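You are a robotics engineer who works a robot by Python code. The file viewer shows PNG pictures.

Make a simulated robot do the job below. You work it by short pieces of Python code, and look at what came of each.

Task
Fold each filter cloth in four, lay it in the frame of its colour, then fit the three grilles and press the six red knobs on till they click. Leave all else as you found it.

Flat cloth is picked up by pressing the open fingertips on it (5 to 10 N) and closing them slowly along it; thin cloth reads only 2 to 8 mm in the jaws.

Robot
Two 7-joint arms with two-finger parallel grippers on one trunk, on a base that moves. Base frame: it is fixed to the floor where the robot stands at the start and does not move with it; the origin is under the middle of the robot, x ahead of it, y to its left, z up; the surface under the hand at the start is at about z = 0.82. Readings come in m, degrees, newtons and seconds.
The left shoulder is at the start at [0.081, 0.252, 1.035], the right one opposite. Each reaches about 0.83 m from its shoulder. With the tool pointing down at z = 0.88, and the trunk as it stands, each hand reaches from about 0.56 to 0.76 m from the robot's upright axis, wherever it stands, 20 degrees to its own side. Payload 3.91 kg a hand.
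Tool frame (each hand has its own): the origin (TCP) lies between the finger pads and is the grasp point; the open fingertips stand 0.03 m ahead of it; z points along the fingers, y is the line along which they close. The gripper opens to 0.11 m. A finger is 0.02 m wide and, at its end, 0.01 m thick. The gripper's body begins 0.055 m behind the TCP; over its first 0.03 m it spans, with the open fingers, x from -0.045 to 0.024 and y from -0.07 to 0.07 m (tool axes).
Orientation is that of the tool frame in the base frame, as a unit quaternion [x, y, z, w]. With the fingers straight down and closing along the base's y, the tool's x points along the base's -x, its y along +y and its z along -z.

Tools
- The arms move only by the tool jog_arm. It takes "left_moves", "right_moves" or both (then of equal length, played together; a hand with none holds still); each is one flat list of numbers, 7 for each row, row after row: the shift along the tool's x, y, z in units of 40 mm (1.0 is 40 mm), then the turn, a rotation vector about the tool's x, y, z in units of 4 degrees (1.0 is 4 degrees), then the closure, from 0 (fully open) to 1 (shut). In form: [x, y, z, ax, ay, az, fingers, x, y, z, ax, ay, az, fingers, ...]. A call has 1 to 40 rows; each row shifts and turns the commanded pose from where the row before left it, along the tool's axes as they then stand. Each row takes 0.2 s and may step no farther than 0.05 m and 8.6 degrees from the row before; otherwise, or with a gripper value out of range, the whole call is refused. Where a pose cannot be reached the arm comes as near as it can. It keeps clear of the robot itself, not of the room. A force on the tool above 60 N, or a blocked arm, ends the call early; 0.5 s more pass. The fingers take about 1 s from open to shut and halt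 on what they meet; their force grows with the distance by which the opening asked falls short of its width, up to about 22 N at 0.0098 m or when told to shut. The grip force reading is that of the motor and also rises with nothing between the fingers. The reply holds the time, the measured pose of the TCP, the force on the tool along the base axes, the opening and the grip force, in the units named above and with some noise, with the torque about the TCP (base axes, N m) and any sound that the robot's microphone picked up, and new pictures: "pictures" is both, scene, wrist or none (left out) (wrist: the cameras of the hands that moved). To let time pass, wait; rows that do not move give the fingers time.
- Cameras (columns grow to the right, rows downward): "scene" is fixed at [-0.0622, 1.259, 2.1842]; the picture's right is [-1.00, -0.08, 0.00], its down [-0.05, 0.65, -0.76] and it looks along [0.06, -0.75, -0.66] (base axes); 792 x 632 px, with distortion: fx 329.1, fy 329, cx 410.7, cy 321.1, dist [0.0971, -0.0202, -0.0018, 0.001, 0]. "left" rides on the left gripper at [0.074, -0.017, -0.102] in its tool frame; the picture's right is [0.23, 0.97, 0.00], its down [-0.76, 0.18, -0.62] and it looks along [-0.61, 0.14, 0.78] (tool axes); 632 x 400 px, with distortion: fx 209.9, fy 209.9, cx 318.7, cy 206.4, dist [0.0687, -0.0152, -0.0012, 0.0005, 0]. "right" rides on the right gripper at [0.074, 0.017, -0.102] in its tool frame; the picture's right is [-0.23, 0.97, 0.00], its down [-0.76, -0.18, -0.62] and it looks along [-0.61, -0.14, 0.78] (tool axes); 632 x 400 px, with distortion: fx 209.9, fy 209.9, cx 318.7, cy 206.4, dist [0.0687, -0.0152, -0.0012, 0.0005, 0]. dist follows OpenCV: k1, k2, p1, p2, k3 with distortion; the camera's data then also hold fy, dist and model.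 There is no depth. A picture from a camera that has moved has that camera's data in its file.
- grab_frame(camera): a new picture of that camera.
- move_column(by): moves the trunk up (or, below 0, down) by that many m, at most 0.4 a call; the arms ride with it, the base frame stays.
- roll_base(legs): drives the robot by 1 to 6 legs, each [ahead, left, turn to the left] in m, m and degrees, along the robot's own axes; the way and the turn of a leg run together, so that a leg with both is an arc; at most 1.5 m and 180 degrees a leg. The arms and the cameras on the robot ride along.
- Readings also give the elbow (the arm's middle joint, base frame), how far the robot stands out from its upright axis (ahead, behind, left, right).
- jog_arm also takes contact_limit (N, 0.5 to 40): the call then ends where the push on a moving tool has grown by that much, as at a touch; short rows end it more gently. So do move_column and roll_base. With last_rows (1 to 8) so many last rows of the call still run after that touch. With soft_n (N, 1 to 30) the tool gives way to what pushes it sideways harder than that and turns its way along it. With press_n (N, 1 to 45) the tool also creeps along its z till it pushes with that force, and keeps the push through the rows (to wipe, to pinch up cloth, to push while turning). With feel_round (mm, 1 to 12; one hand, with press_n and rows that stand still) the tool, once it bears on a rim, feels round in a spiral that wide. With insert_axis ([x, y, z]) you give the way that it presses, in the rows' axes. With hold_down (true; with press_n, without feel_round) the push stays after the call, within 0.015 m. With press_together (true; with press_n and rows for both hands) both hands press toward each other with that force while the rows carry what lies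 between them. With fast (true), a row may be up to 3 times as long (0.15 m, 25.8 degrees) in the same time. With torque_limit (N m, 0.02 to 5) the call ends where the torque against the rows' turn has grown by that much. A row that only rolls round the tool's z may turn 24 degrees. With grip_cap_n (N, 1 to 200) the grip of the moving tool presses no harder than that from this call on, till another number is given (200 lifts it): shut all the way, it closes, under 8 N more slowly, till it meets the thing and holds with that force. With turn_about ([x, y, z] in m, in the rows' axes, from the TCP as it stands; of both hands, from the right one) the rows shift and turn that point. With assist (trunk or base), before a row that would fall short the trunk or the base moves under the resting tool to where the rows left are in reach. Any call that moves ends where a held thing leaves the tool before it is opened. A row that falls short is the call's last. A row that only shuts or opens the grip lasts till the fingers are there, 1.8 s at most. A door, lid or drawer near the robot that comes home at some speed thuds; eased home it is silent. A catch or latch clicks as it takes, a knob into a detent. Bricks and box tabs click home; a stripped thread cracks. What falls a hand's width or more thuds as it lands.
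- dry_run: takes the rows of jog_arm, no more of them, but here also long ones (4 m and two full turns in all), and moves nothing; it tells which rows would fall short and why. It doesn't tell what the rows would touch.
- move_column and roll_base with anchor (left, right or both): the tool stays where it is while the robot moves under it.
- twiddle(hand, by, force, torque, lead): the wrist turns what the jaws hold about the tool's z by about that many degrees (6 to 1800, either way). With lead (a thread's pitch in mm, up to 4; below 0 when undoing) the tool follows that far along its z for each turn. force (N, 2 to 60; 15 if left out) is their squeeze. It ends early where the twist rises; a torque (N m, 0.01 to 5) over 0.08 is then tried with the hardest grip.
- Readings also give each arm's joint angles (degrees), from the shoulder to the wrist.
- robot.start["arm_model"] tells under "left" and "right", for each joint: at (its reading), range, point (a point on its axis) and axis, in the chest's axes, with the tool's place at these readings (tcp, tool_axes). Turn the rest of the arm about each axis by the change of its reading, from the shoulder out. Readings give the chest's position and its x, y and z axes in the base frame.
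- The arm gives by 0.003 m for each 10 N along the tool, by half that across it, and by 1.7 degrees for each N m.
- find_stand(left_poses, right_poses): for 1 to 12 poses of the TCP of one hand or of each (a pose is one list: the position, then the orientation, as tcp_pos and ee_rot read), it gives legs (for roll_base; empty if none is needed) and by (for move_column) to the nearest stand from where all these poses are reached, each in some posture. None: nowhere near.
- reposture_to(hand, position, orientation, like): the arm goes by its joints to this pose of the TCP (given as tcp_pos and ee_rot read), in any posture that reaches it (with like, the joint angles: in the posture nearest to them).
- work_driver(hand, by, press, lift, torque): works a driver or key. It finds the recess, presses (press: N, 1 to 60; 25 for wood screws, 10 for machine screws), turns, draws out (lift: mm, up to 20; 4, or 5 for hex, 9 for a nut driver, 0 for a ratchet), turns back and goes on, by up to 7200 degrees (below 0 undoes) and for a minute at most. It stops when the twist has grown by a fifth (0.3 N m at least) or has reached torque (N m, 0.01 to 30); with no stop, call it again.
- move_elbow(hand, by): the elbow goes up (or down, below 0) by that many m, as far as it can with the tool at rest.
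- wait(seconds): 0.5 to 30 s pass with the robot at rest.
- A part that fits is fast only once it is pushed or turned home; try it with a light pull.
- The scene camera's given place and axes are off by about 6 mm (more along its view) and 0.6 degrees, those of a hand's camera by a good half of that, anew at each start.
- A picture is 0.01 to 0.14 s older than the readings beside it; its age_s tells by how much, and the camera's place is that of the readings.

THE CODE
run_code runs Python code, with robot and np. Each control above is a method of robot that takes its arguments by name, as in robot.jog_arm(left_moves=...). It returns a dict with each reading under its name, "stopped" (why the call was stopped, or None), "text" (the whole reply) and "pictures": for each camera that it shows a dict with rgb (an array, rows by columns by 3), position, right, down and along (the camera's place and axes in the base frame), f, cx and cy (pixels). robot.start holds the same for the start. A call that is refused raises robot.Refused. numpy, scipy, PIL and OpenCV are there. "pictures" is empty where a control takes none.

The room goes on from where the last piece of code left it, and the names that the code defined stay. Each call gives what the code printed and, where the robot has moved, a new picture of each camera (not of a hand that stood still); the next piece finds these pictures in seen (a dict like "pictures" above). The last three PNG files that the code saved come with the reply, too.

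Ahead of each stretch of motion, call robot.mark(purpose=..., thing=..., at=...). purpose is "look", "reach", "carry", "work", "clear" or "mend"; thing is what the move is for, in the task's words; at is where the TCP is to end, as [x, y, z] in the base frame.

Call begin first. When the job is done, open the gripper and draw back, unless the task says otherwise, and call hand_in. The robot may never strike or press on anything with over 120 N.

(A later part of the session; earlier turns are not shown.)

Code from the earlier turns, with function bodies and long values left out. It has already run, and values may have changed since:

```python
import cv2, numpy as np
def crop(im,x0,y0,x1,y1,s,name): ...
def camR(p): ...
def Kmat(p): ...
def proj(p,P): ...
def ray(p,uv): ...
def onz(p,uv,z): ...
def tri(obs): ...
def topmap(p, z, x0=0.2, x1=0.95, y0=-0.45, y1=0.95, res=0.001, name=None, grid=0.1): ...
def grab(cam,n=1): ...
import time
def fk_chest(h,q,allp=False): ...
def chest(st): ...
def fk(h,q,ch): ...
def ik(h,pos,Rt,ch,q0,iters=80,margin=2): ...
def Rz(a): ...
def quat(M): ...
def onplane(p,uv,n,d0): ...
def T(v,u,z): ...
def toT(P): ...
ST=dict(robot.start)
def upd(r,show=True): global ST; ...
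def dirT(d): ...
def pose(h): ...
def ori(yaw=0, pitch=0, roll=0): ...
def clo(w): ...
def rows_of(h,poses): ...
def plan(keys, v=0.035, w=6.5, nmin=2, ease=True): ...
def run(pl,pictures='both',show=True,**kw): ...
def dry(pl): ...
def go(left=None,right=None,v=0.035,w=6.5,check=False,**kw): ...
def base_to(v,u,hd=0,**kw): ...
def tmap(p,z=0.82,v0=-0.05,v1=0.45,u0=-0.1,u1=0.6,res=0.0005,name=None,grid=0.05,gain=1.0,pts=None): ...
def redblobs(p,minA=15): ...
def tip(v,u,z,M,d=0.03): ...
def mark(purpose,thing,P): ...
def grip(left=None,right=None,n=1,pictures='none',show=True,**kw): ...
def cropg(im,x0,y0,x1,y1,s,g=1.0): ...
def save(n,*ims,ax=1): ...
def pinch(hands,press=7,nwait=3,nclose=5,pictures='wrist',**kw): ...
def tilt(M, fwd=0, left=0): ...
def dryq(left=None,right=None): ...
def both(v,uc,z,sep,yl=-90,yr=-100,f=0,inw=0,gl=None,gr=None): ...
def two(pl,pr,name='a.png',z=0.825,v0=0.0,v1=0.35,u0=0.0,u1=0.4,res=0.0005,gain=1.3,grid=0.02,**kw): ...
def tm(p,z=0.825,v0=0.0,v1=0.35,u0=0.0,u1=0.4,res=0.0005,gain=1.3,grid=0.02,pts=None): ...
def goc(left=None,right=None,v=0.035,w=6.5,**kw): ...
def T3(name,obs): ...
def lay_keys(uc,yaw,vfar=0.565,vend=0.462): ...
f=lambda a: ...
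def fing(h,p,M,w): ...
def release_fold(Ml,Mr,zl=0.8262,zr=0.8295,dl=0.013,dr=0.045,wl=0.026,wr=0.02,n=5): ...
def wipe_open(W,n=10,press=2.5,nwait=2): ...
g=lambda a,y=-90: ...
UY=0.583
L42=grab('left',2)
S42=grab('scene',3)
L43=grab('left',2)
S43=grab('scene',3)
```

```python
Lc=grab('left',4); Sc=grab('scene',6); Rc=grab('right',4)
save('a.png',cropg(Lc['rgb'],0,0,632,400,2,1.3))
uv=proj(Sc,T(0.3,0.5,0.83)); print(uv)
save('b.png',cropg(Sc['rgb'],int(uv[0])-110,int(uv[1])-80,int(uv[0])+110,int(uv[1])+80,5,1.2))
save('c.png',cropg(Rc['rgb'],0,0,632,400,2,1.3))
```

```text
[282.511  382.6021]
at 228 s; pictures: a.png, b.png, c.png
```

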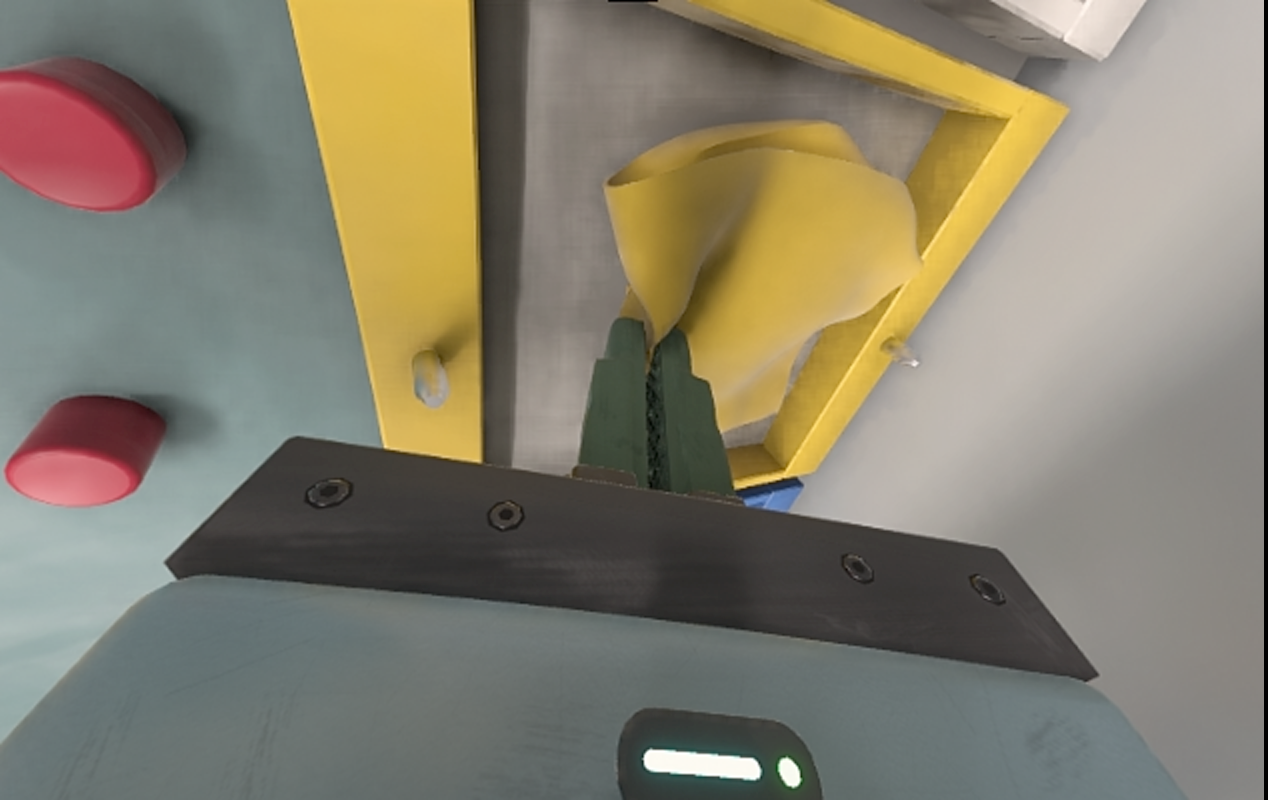

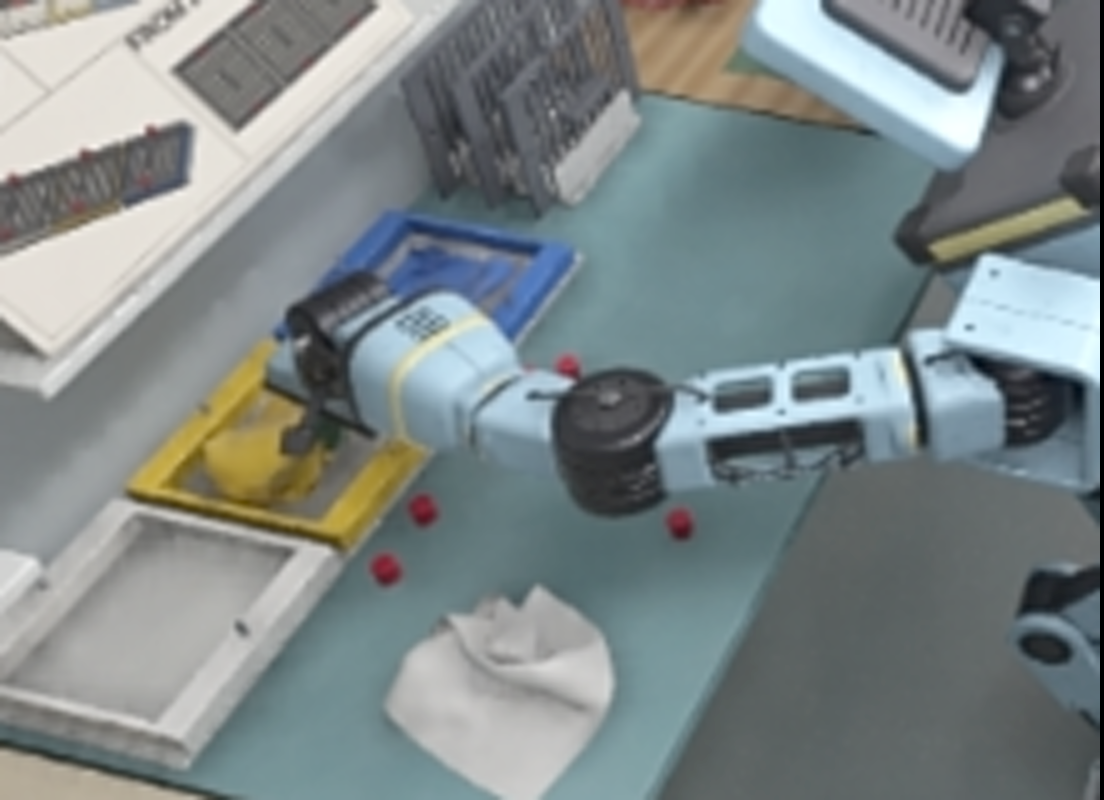

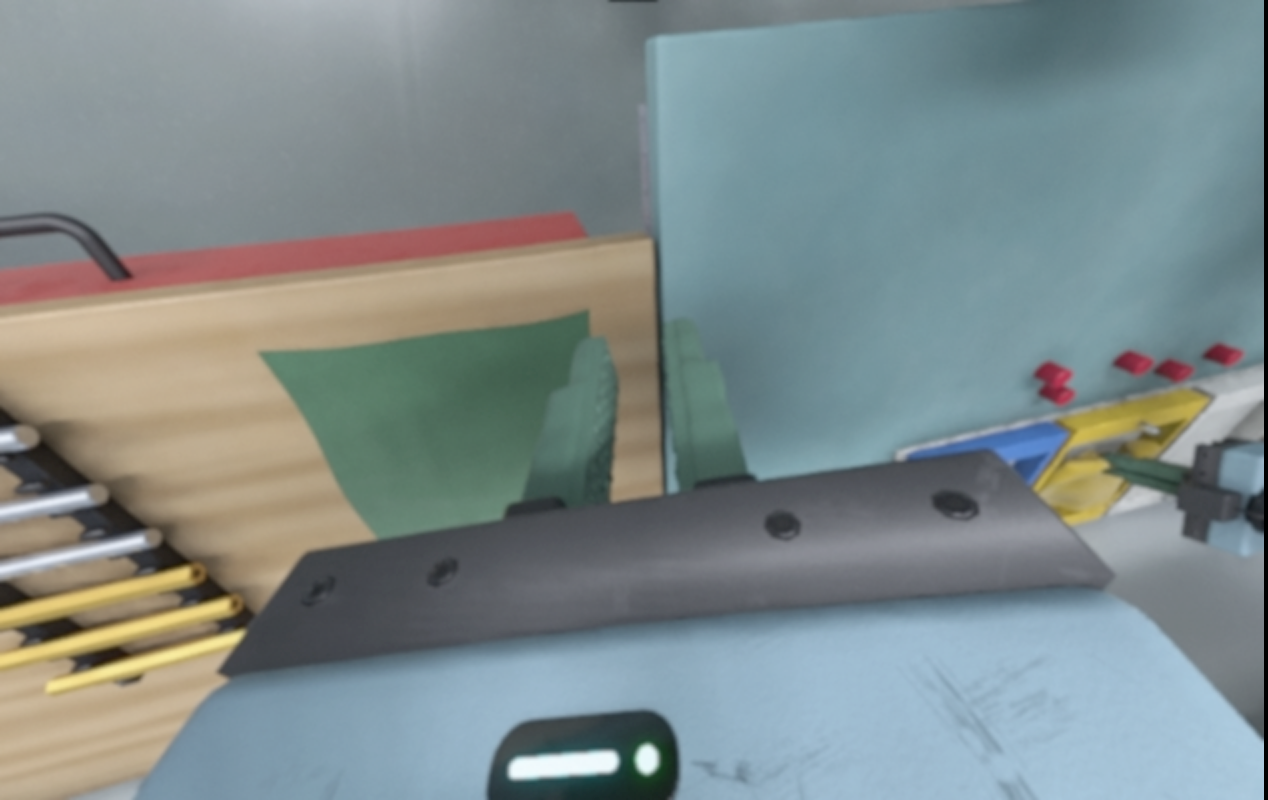

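```python
Lc=grab('left',8)
save('a.png',cropg(Lc['rgb'],270,30,490,240,5,1.0))
save('b.png',tm(Lc,z=0.84,v0=0.37,v1=0.61,u0=0.47,u1=0.70,res=0.0003,gain=1.0),tm(Sc,z=0.845,v0=0.37,v1=0.61,u0=0.47,u1=0.70,res=0.0003,gain=1.2))
print(toT(Lc['position']))
```

```text
[0.3927 0.6571 0.9687]
at 228 s; pictures: a.png, b.png
```

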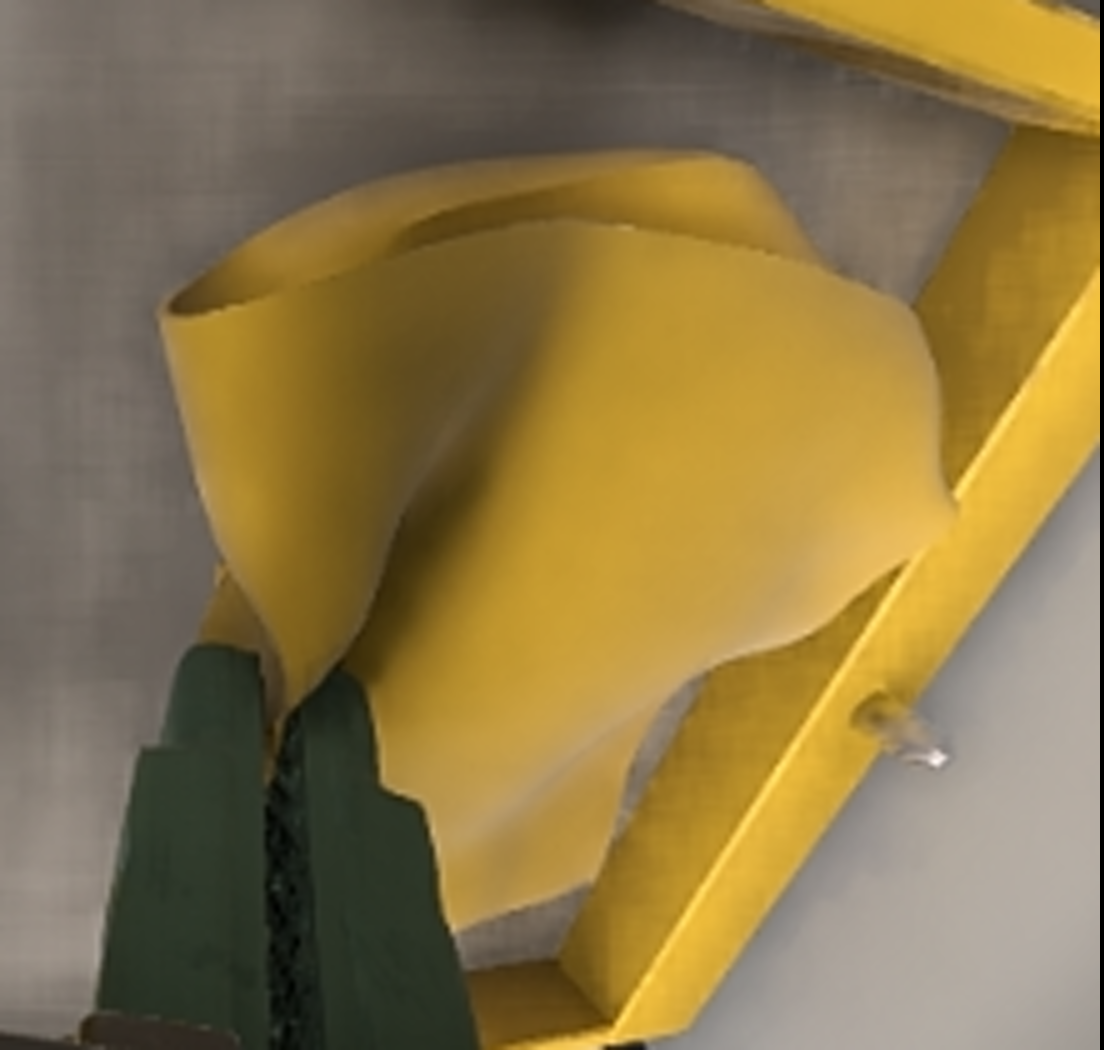

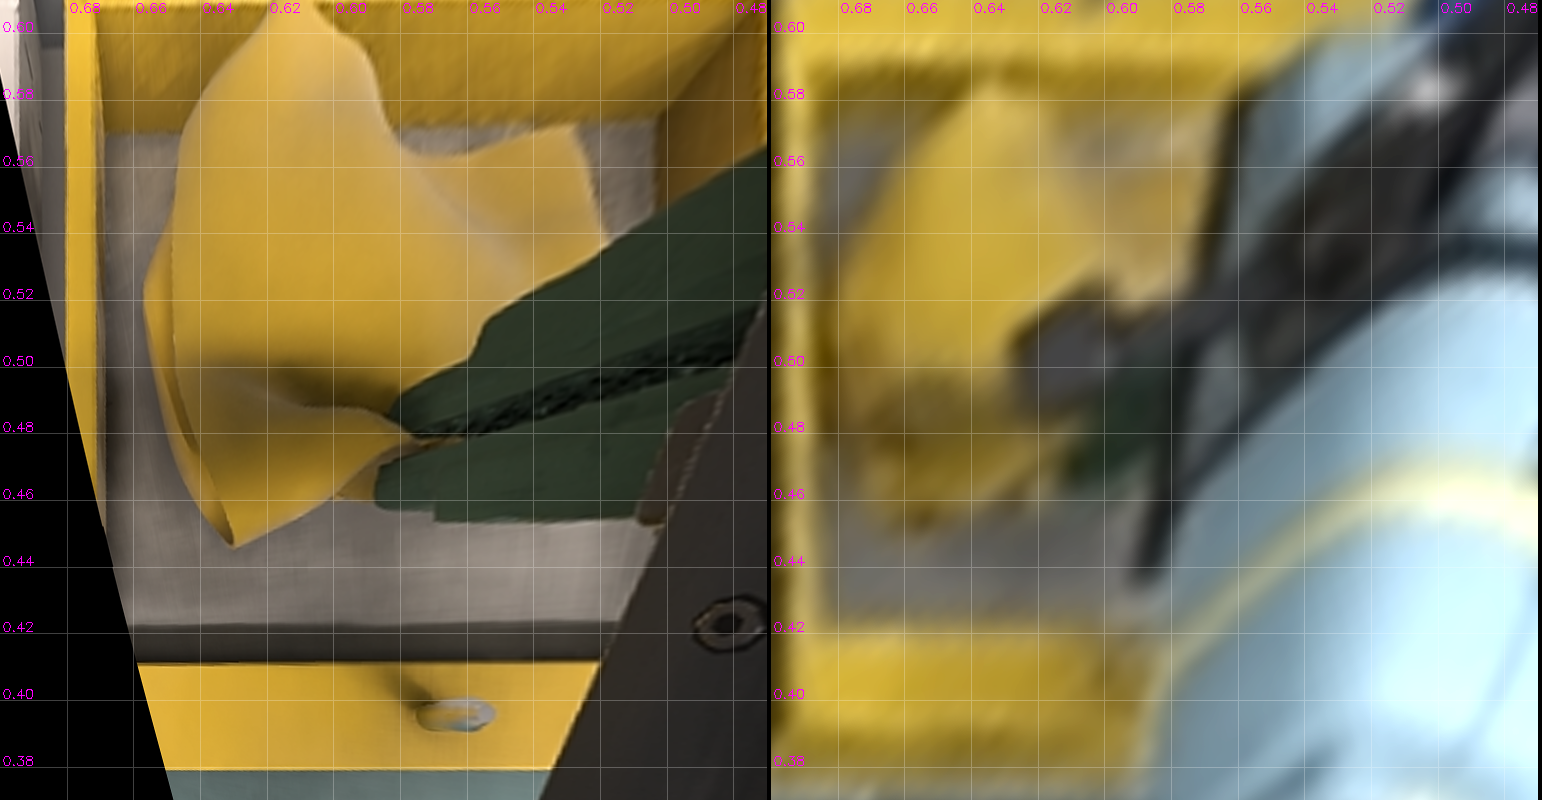

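```python
M=g(14)
P=tip(0.443,UY-0.002,0.840,M)
mark('carry','yellow filter cloth',P)
r=goc(left=[(tip(0.448,UY-0.001,0.851,g(19)),g(19)),(P,M)],v=0.012,w=4)
L44=grab('left',6)
save('a.png',cropg(L44['rgb'],270,30,490,240,5,1.0))
save('b.png',tm(L44,z=0.84,v0=0.37,v1=0.61,u0=0.47,u1=0.70,res=0.0003,gain=1.0))
```

```text
t 229.2 stopped: None
  left vuz [0.436  0.5808 0.8699] zdir [ 0.24  0.   -0.97] F [-0.2, 0.0, 0.4] open 0.0031 gf 21.8 q [127  28 -93  42  90 -77 -77]
  right vuz [ 0.0912 -0.0677  1.0185] zdir [-0.01  0.26 -0.97] F [-0.1, 0.0, -0.1] open 0.019 gf 0.1 q [ 133   73  -67  123  -61  102 -131]
  | left joints allow a turn about the tool's z of: [90.0, -250.0]
at 229 s; pictures: scene, left, a.png, b.png
```

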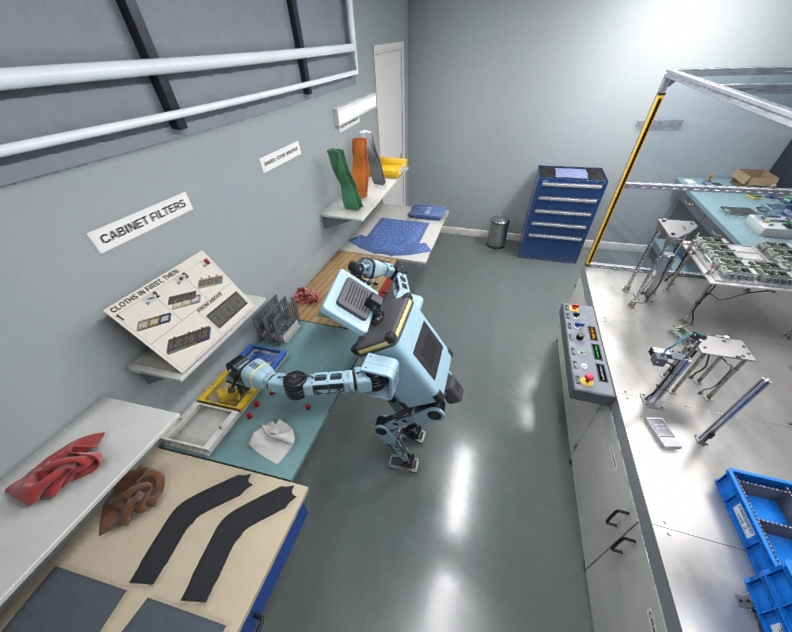

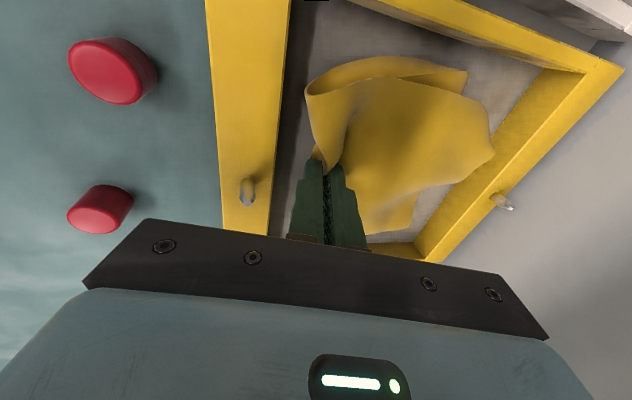

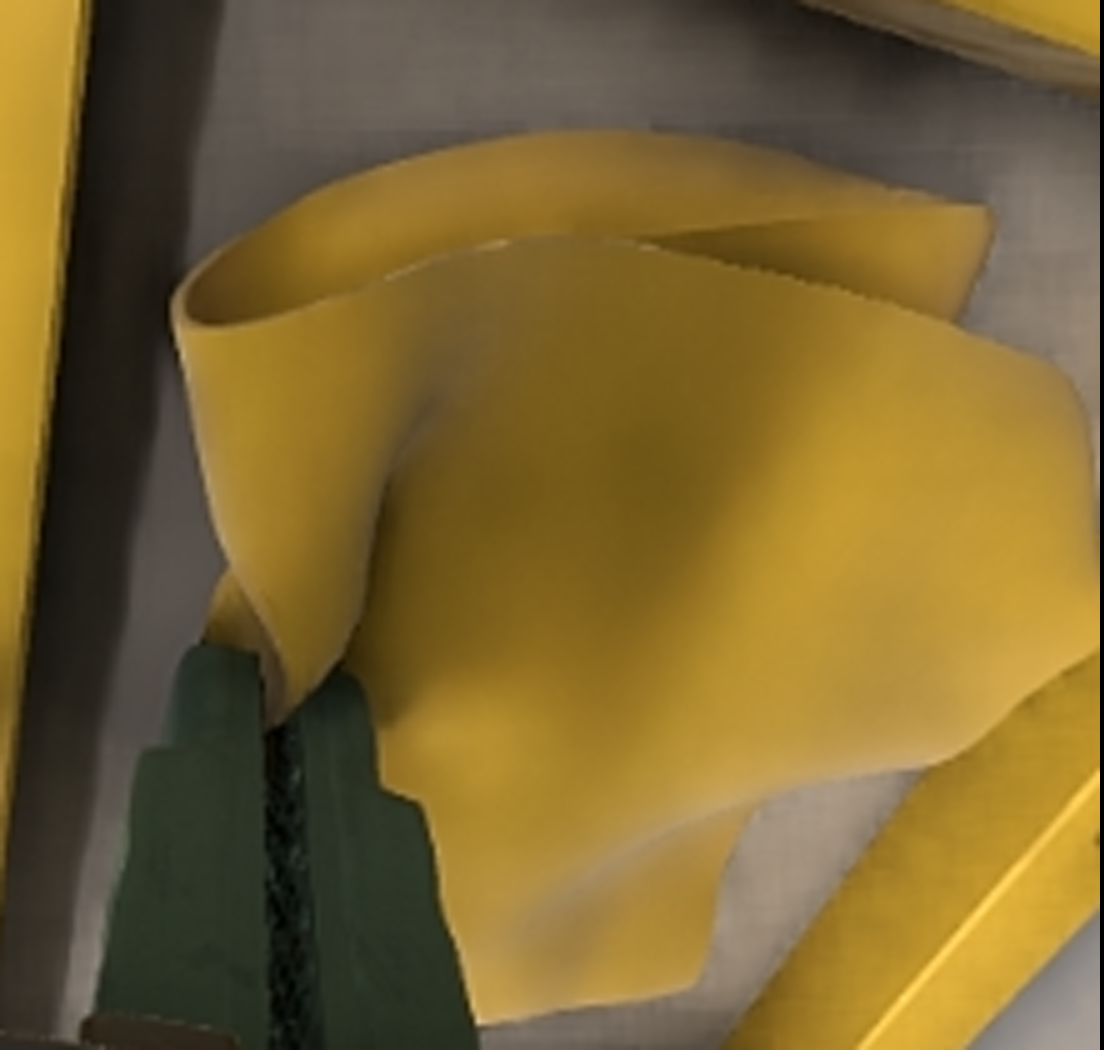

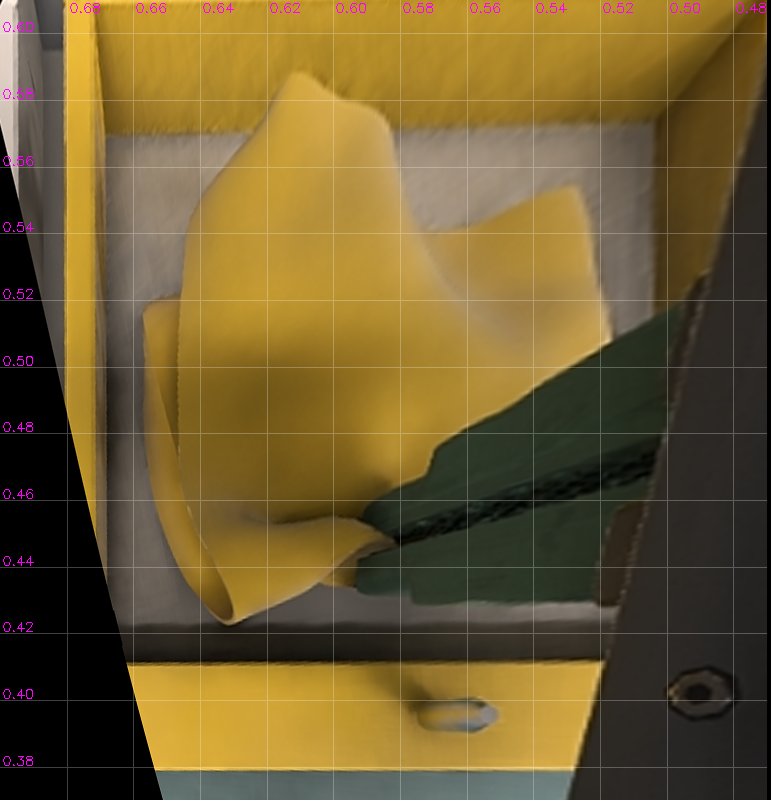

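```python
M=g(14)
P=tip(0.445,UY-0.01,0.925,g(26))
mark('clear','yellow filter cloth',P)
r=grip(left=clo(0.026),show=False)
r=goc(left=[(tip(0.441,UY-0.002,0.875,g(16)),g(16)),(P,g(26))],v=0.022,w=5)
L45=grab('left',6)
save('a.png',cropg(L45['rgb'],270,30,490,240,5,1.0))
save('b.png',tm(L45,z=0.84,v0=0.37,v1=0.61,u0=0.47,u1=0.70,res=0.0003,gain=1.0))
```

```text
t 231.5 stopped: None
  left vuz [0.4328 0.5736 0.9532] zdir [ 0.43 -0.   -0.9 ] F [-0.1, -0.2, -0.5] open 0.0262 gf 0.0 q [135  36 -95  59  87 -72 -67]
  right vuz [ 0.0914 -0.0678  1.0185] zdir [-0.01  0.26 -0.97] F [-0.2, -0.1, 0.1] open 0.019 gf 0.1 q [ 133   73  -67  123  -61  102 -131]
  | left joints allow a turn about the tool's z of: [100.0, -240.0]
at 231 s; pictures: scene, left, a.png, b.png
```

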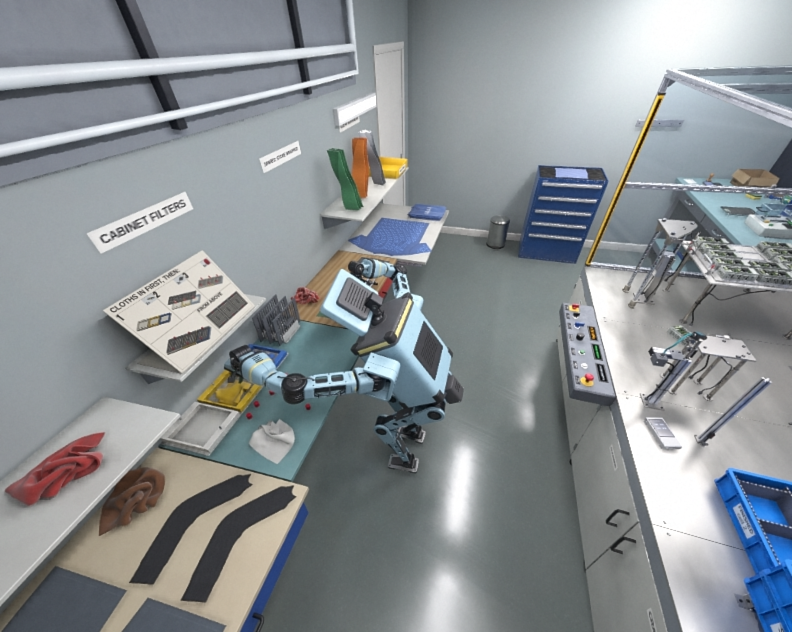

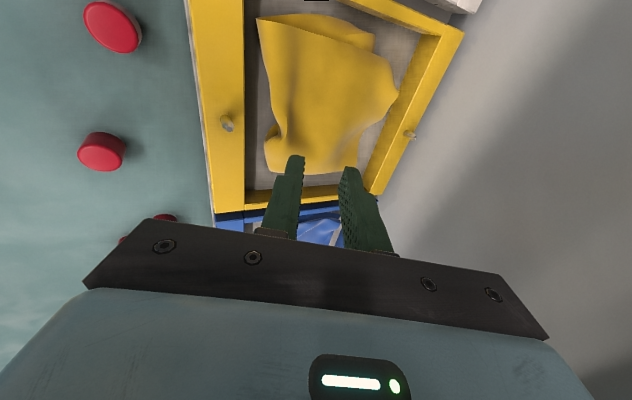

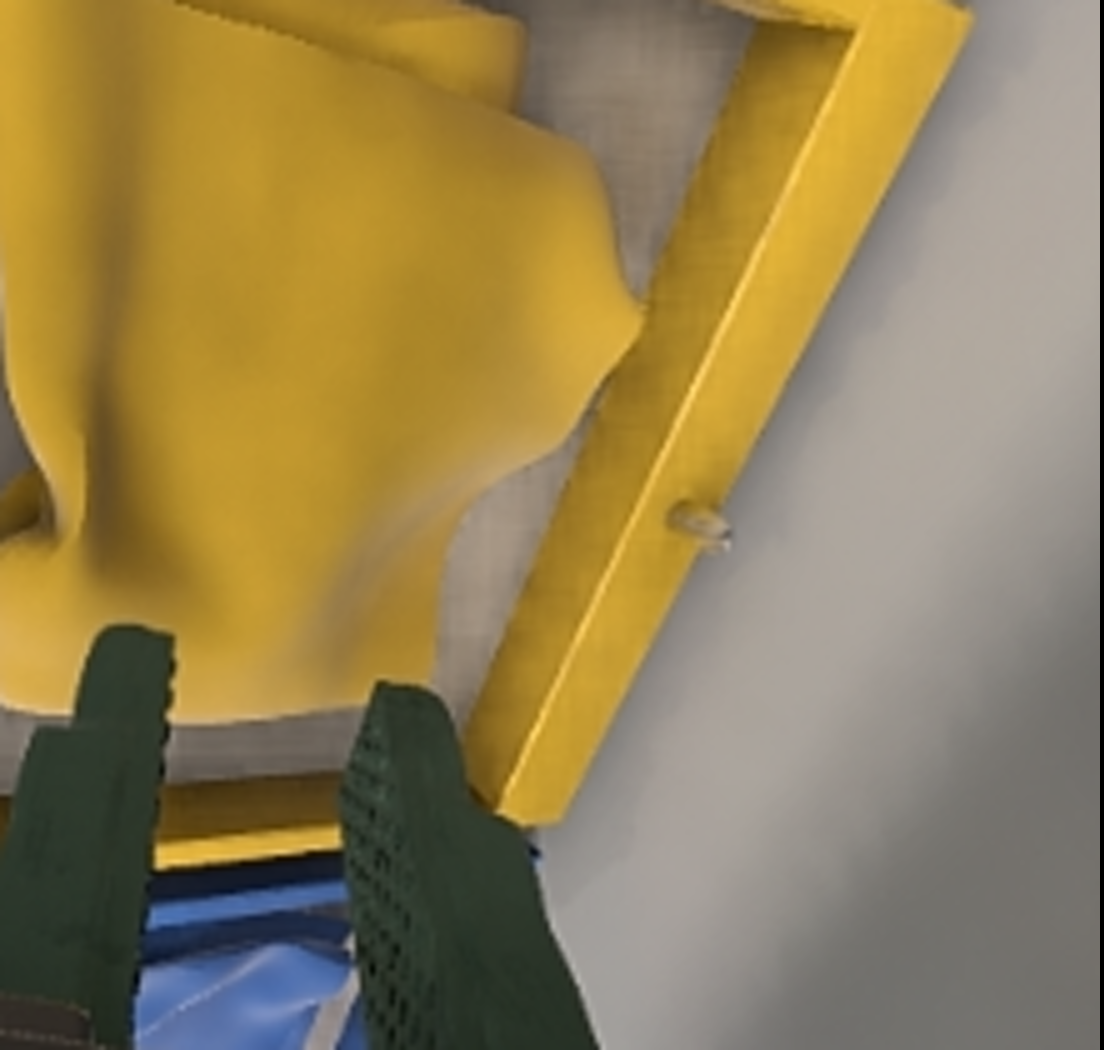

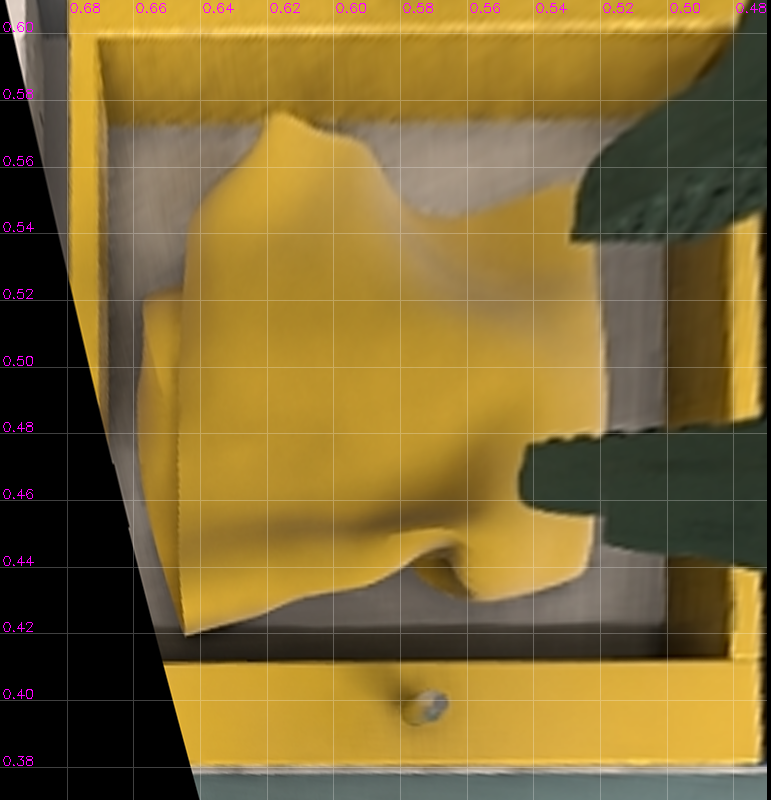

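```python
C=T(0.18,0.77,0.835)
c=[]
for k,p in list(globals().items()):
    if isinstance(p,dict) and 'rgb' in p and 'position' in p and k[0] in 'LR':
        uv=proj(p,np.array([T(v,u,0.83) for v in(0.08,0.28) for u in(0.68,0.86)]))
        inside=((uv[:,0]>0)&(uv[:,0]<632)&(uv[:,1]>0)&(uv[:,1]<400)).sum()
        if inside>=3: c.append((round(float(np.linalg.norm(p['position']-C)),3),k,inside,np.round(toT(p['position']),2),np.round(uv.mean(0))))
for x in sorted(c,key=lambda x:x[0])[:14]: print(x)
S1=grab('scene',10)
save('a.png',tm(S1,z=0.83,v0=0.0,v1=0.38,u0=0.55,u1=0.93,res=0.0005,gain=1.0))
```

```text
(0.573, 'L1', np.int64(4), array([-0.01,  0.44,  1.26]), array([439., 173.]))
(0.62, 'L0', np.int64(4), array([-0.07,  0.4 ,  1.26]), array([408., 213.]))
(0.679, 'L24', np.int64(4), array([0.18, 0.15, 1.11]), array([411., 312.]))
(0.731, 'R3', np.int64(4), array([-0.02,  0.09,  1.01]), array([425., 367.]))
(0.852, 'R7', np.int64(4), array([0.1 , 0.03, 1.25]), array([352., 131.]))
(0.881, 'R30', np.int64(3), array([ 0.07, -0.07,  1.08]), array([400.,  43.]))
(0.956, 'R20', np.int64(4), array([ 0.01, -0.14,  1.09]), array([546., 190.]))
(0.956, 'R21', np.int64(4), array([ 0.01, -0.14,  1.09]), array([546., 190.]))
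(0.956, 'R22', np.int64(4), array([ 0.01, -0.14,  1.09]), array([546., 190.]))
(0.956, 'R23', np.int64(4), array([ 0.01, -0.14,  1.09]), array([546., 190.]))
(0.956, 'R24', np.int64(4), array([ 0.01, -0.14,  1.09]), array([546., 190.]))
(0.97, 'R31', np.int64(4), array([ 0.04, -0.16,  1.07]), array([413.,  47.]))
(0.97, 'R32', np.int64(4), array([ 0.04, -0.16,  1.07]), array([413.,  47.]))
at 231 s; pictures: a.png
```

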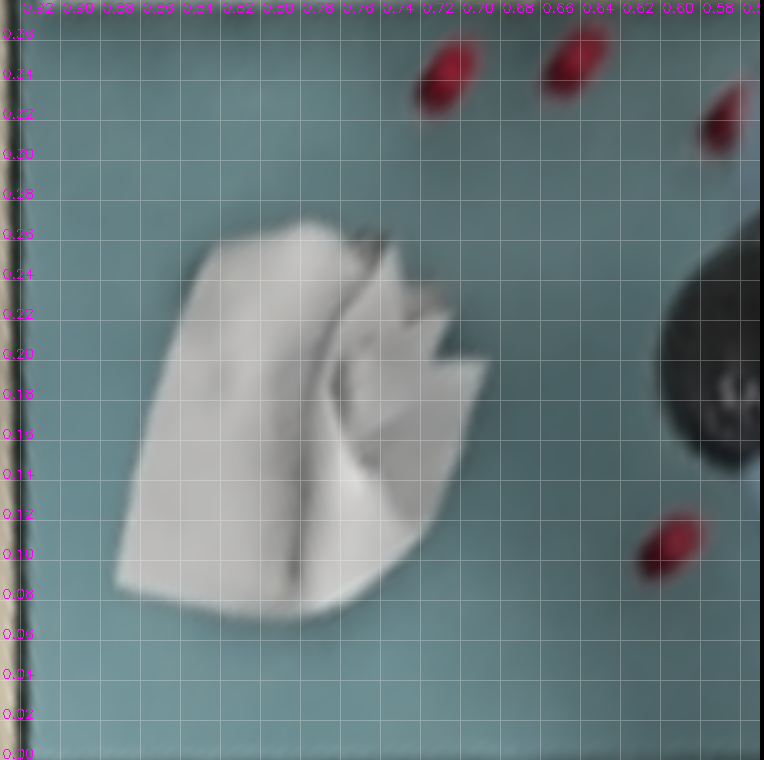

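```python
M=ori(-90)
P=tip(0.115,0.835,0.95,M)
mark('reach','white filter cloth',P)
print(dryq(left=[(tip(0.30,0.68,0.96,g(12)),g(12)),(P,M)]))
r=goc(left=[(tip(0.30,0.68,0.96,g(12)),g(12)),(P,M,clo(0.028))],v=0.04,w=6)
L46=grab('left',6)
save('a.png',cropg(L46['rgb'],150,0,632,300,3,0.8))
save('b.png',tm(L46,z=0.828,v0=0.03,v1=0.33,u0=0.62,u1=0.92,res=0.0003,gain=0.9))
```

```text
every row is in reach
t 234.2 stopped: None
  left vuz [0.1145 0.8358 0.9772] zdir [ 0.01 -0.   -1.  ] F [-0.1, -0.4, -0.6] open 0.0262 gf 0.0 q [ 144   85  -89   87   91 -111  -89]
  right vuz [ 0.0913 -0.0676  1.0185] zdir [-0.01  0.26 -0.97] F [-0.6, -0.1, 0.4] open 0.019 gf 0.2 q [ 133   73  -67  123  -61  102 -131]
  | left joints allow a turn about the tool's z of: [80.0, -260.0]
at 234 s; pictures: scene, left, a.png, b.png
```

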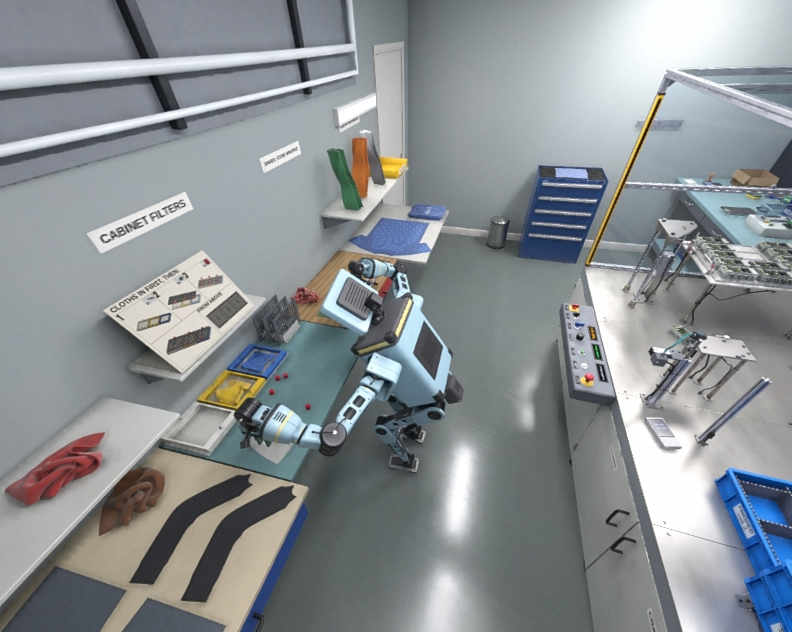

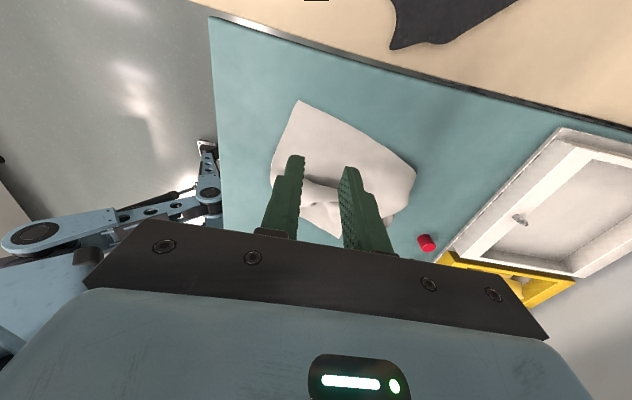

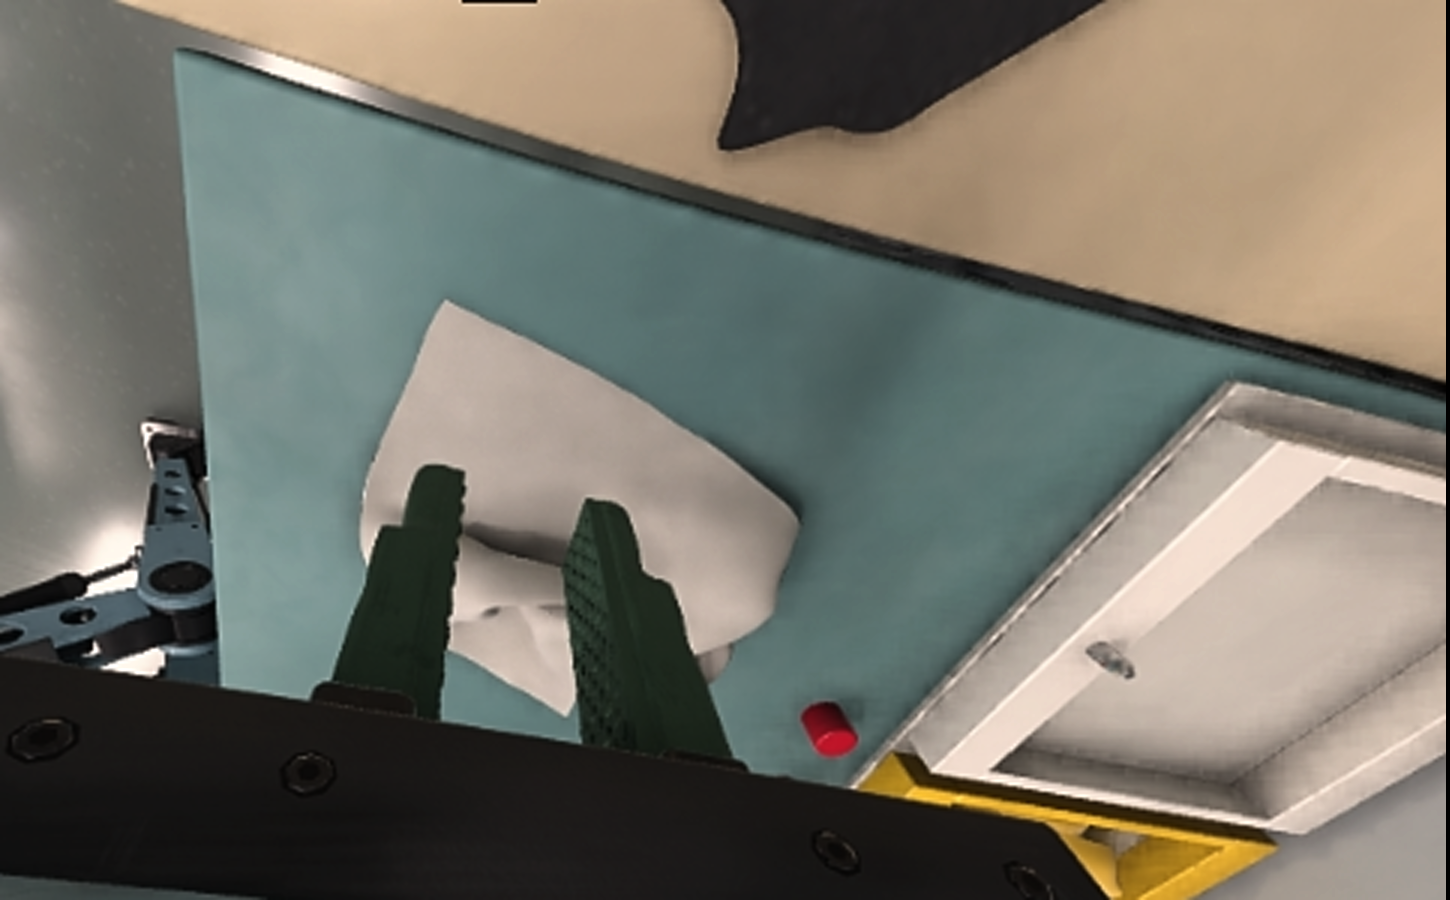

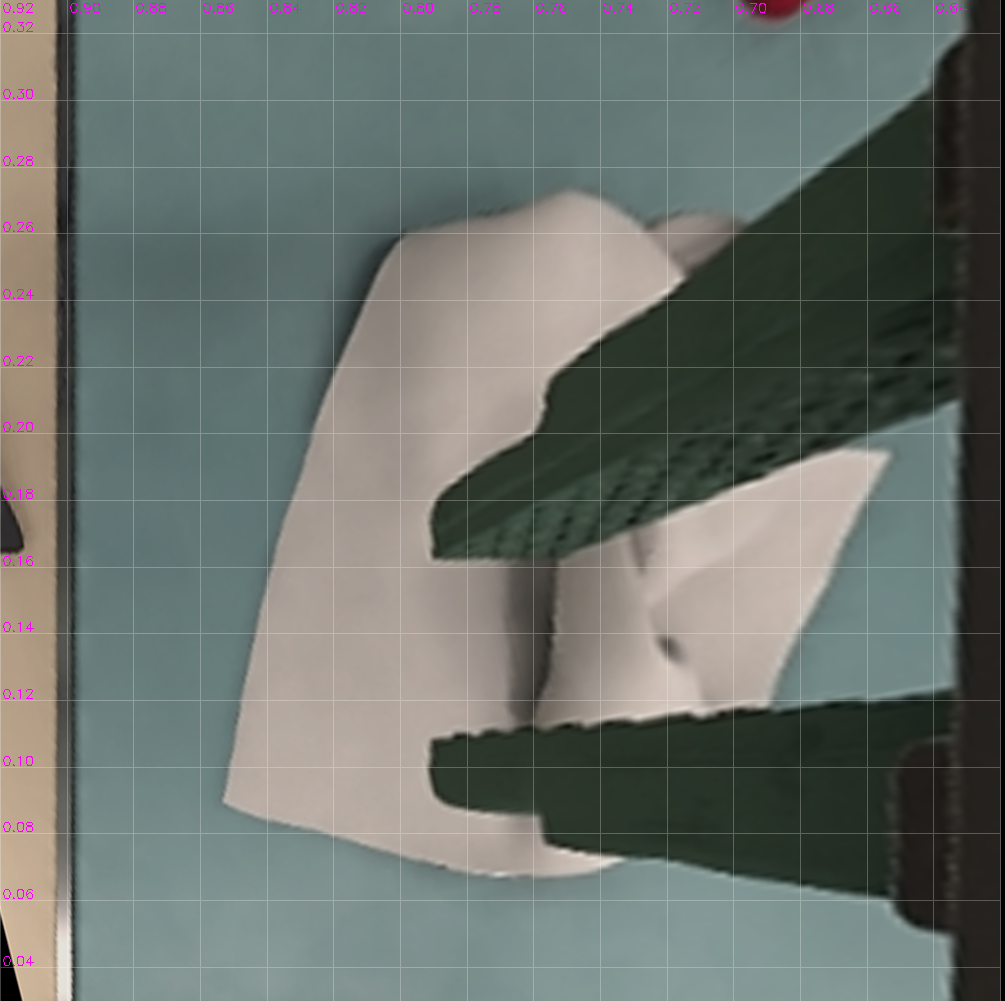

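```python
M=ori(-103)
P=tip(0.1035,0.8375,0.830,M)
mark('reach','white filter cloth',P)
r=goc(left=[(tip(0.1035,0.8375,0.86,M),M),(P,M)],v=[0.035,0.015],w=6,pictures='wrist')
L47=r['pictures']['left']
p,Mm=pose('left')
save('a.png',tm(L47,z=0.826,v0=0.05,v1=0.17,u0=0.78,u1=0.90,res=0.0002,gain=0.9,grid=0.01,pts=fing('left',p,Mm,ST['left_opening'])))
```

```text
t 236.1 stopped: None
  left vuz [0.1042 0.8372 0.8597] zdir [-0. -0. -1.] F [-0.4, 0.0, -0.4] open 0.0262 gf 0.0 q [ 131   91  -95   93   90  -93 -102]
  right vuz [ 0.0913 -0.0676  1.0185] zdir [-0.01  0.26 -0.97] F [-0.3, -0.1, -0.1] open 0.019 gf 0.0 q [ 133   73  -67  123  -61  102 -131]
  | left joints allow a turn about the tool's z of: [70.0, -270.0]
at 236 s; pictures: scene, left, a.png
```

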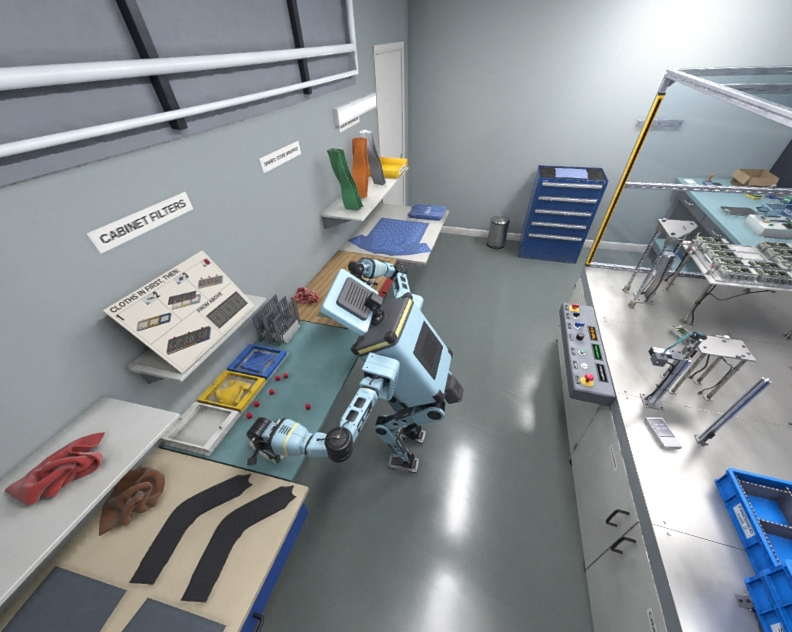

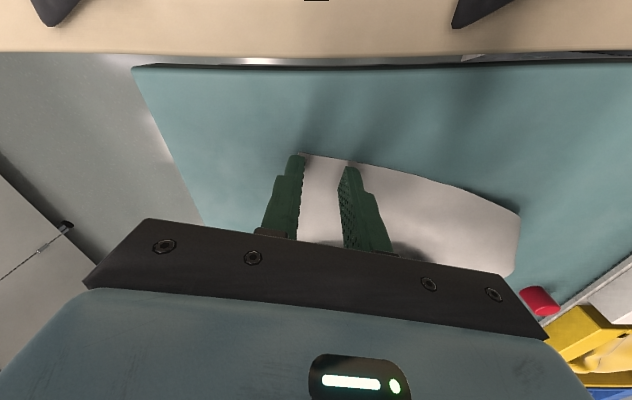

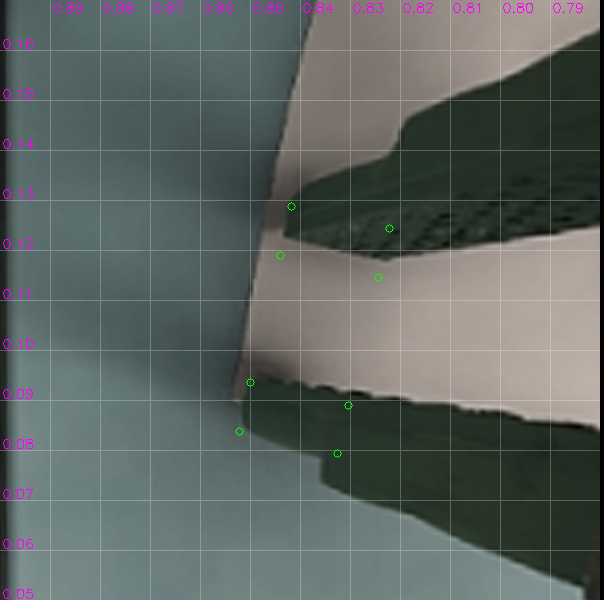

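```python
mark('reach','white filter cloth',pose('left')[0])
r=pinch(['left'],press=6,nwait=3,nclose=4)
L48=r['pictures']['left']
save('a.png',cropg(L48['rgb'],230,90,430,260,5,0.9))
```

```text
t 239.0 stopped: None
  left vuz [0.1045 0.8371 0.8553] zdir [ 0. -0. -1.] F [0.7, -0.7, 5.4] open 0.0017 gf 18.0 q [ 130   91  -95   93   90  -92 -102]
  right vuz [ 0.0911 -0.0681  1.0184] zdir [-0.01  0.26 -0.97] F [-0.2, -0.2, 0.2] open 0.019 gf 0.1 q [ 133   73  -67  123  -61  102 -131]
  | left joints allow a turn about the tool's z of: [70.0, -270.0]
at 239 s; pictures: scene, left, a.png
```

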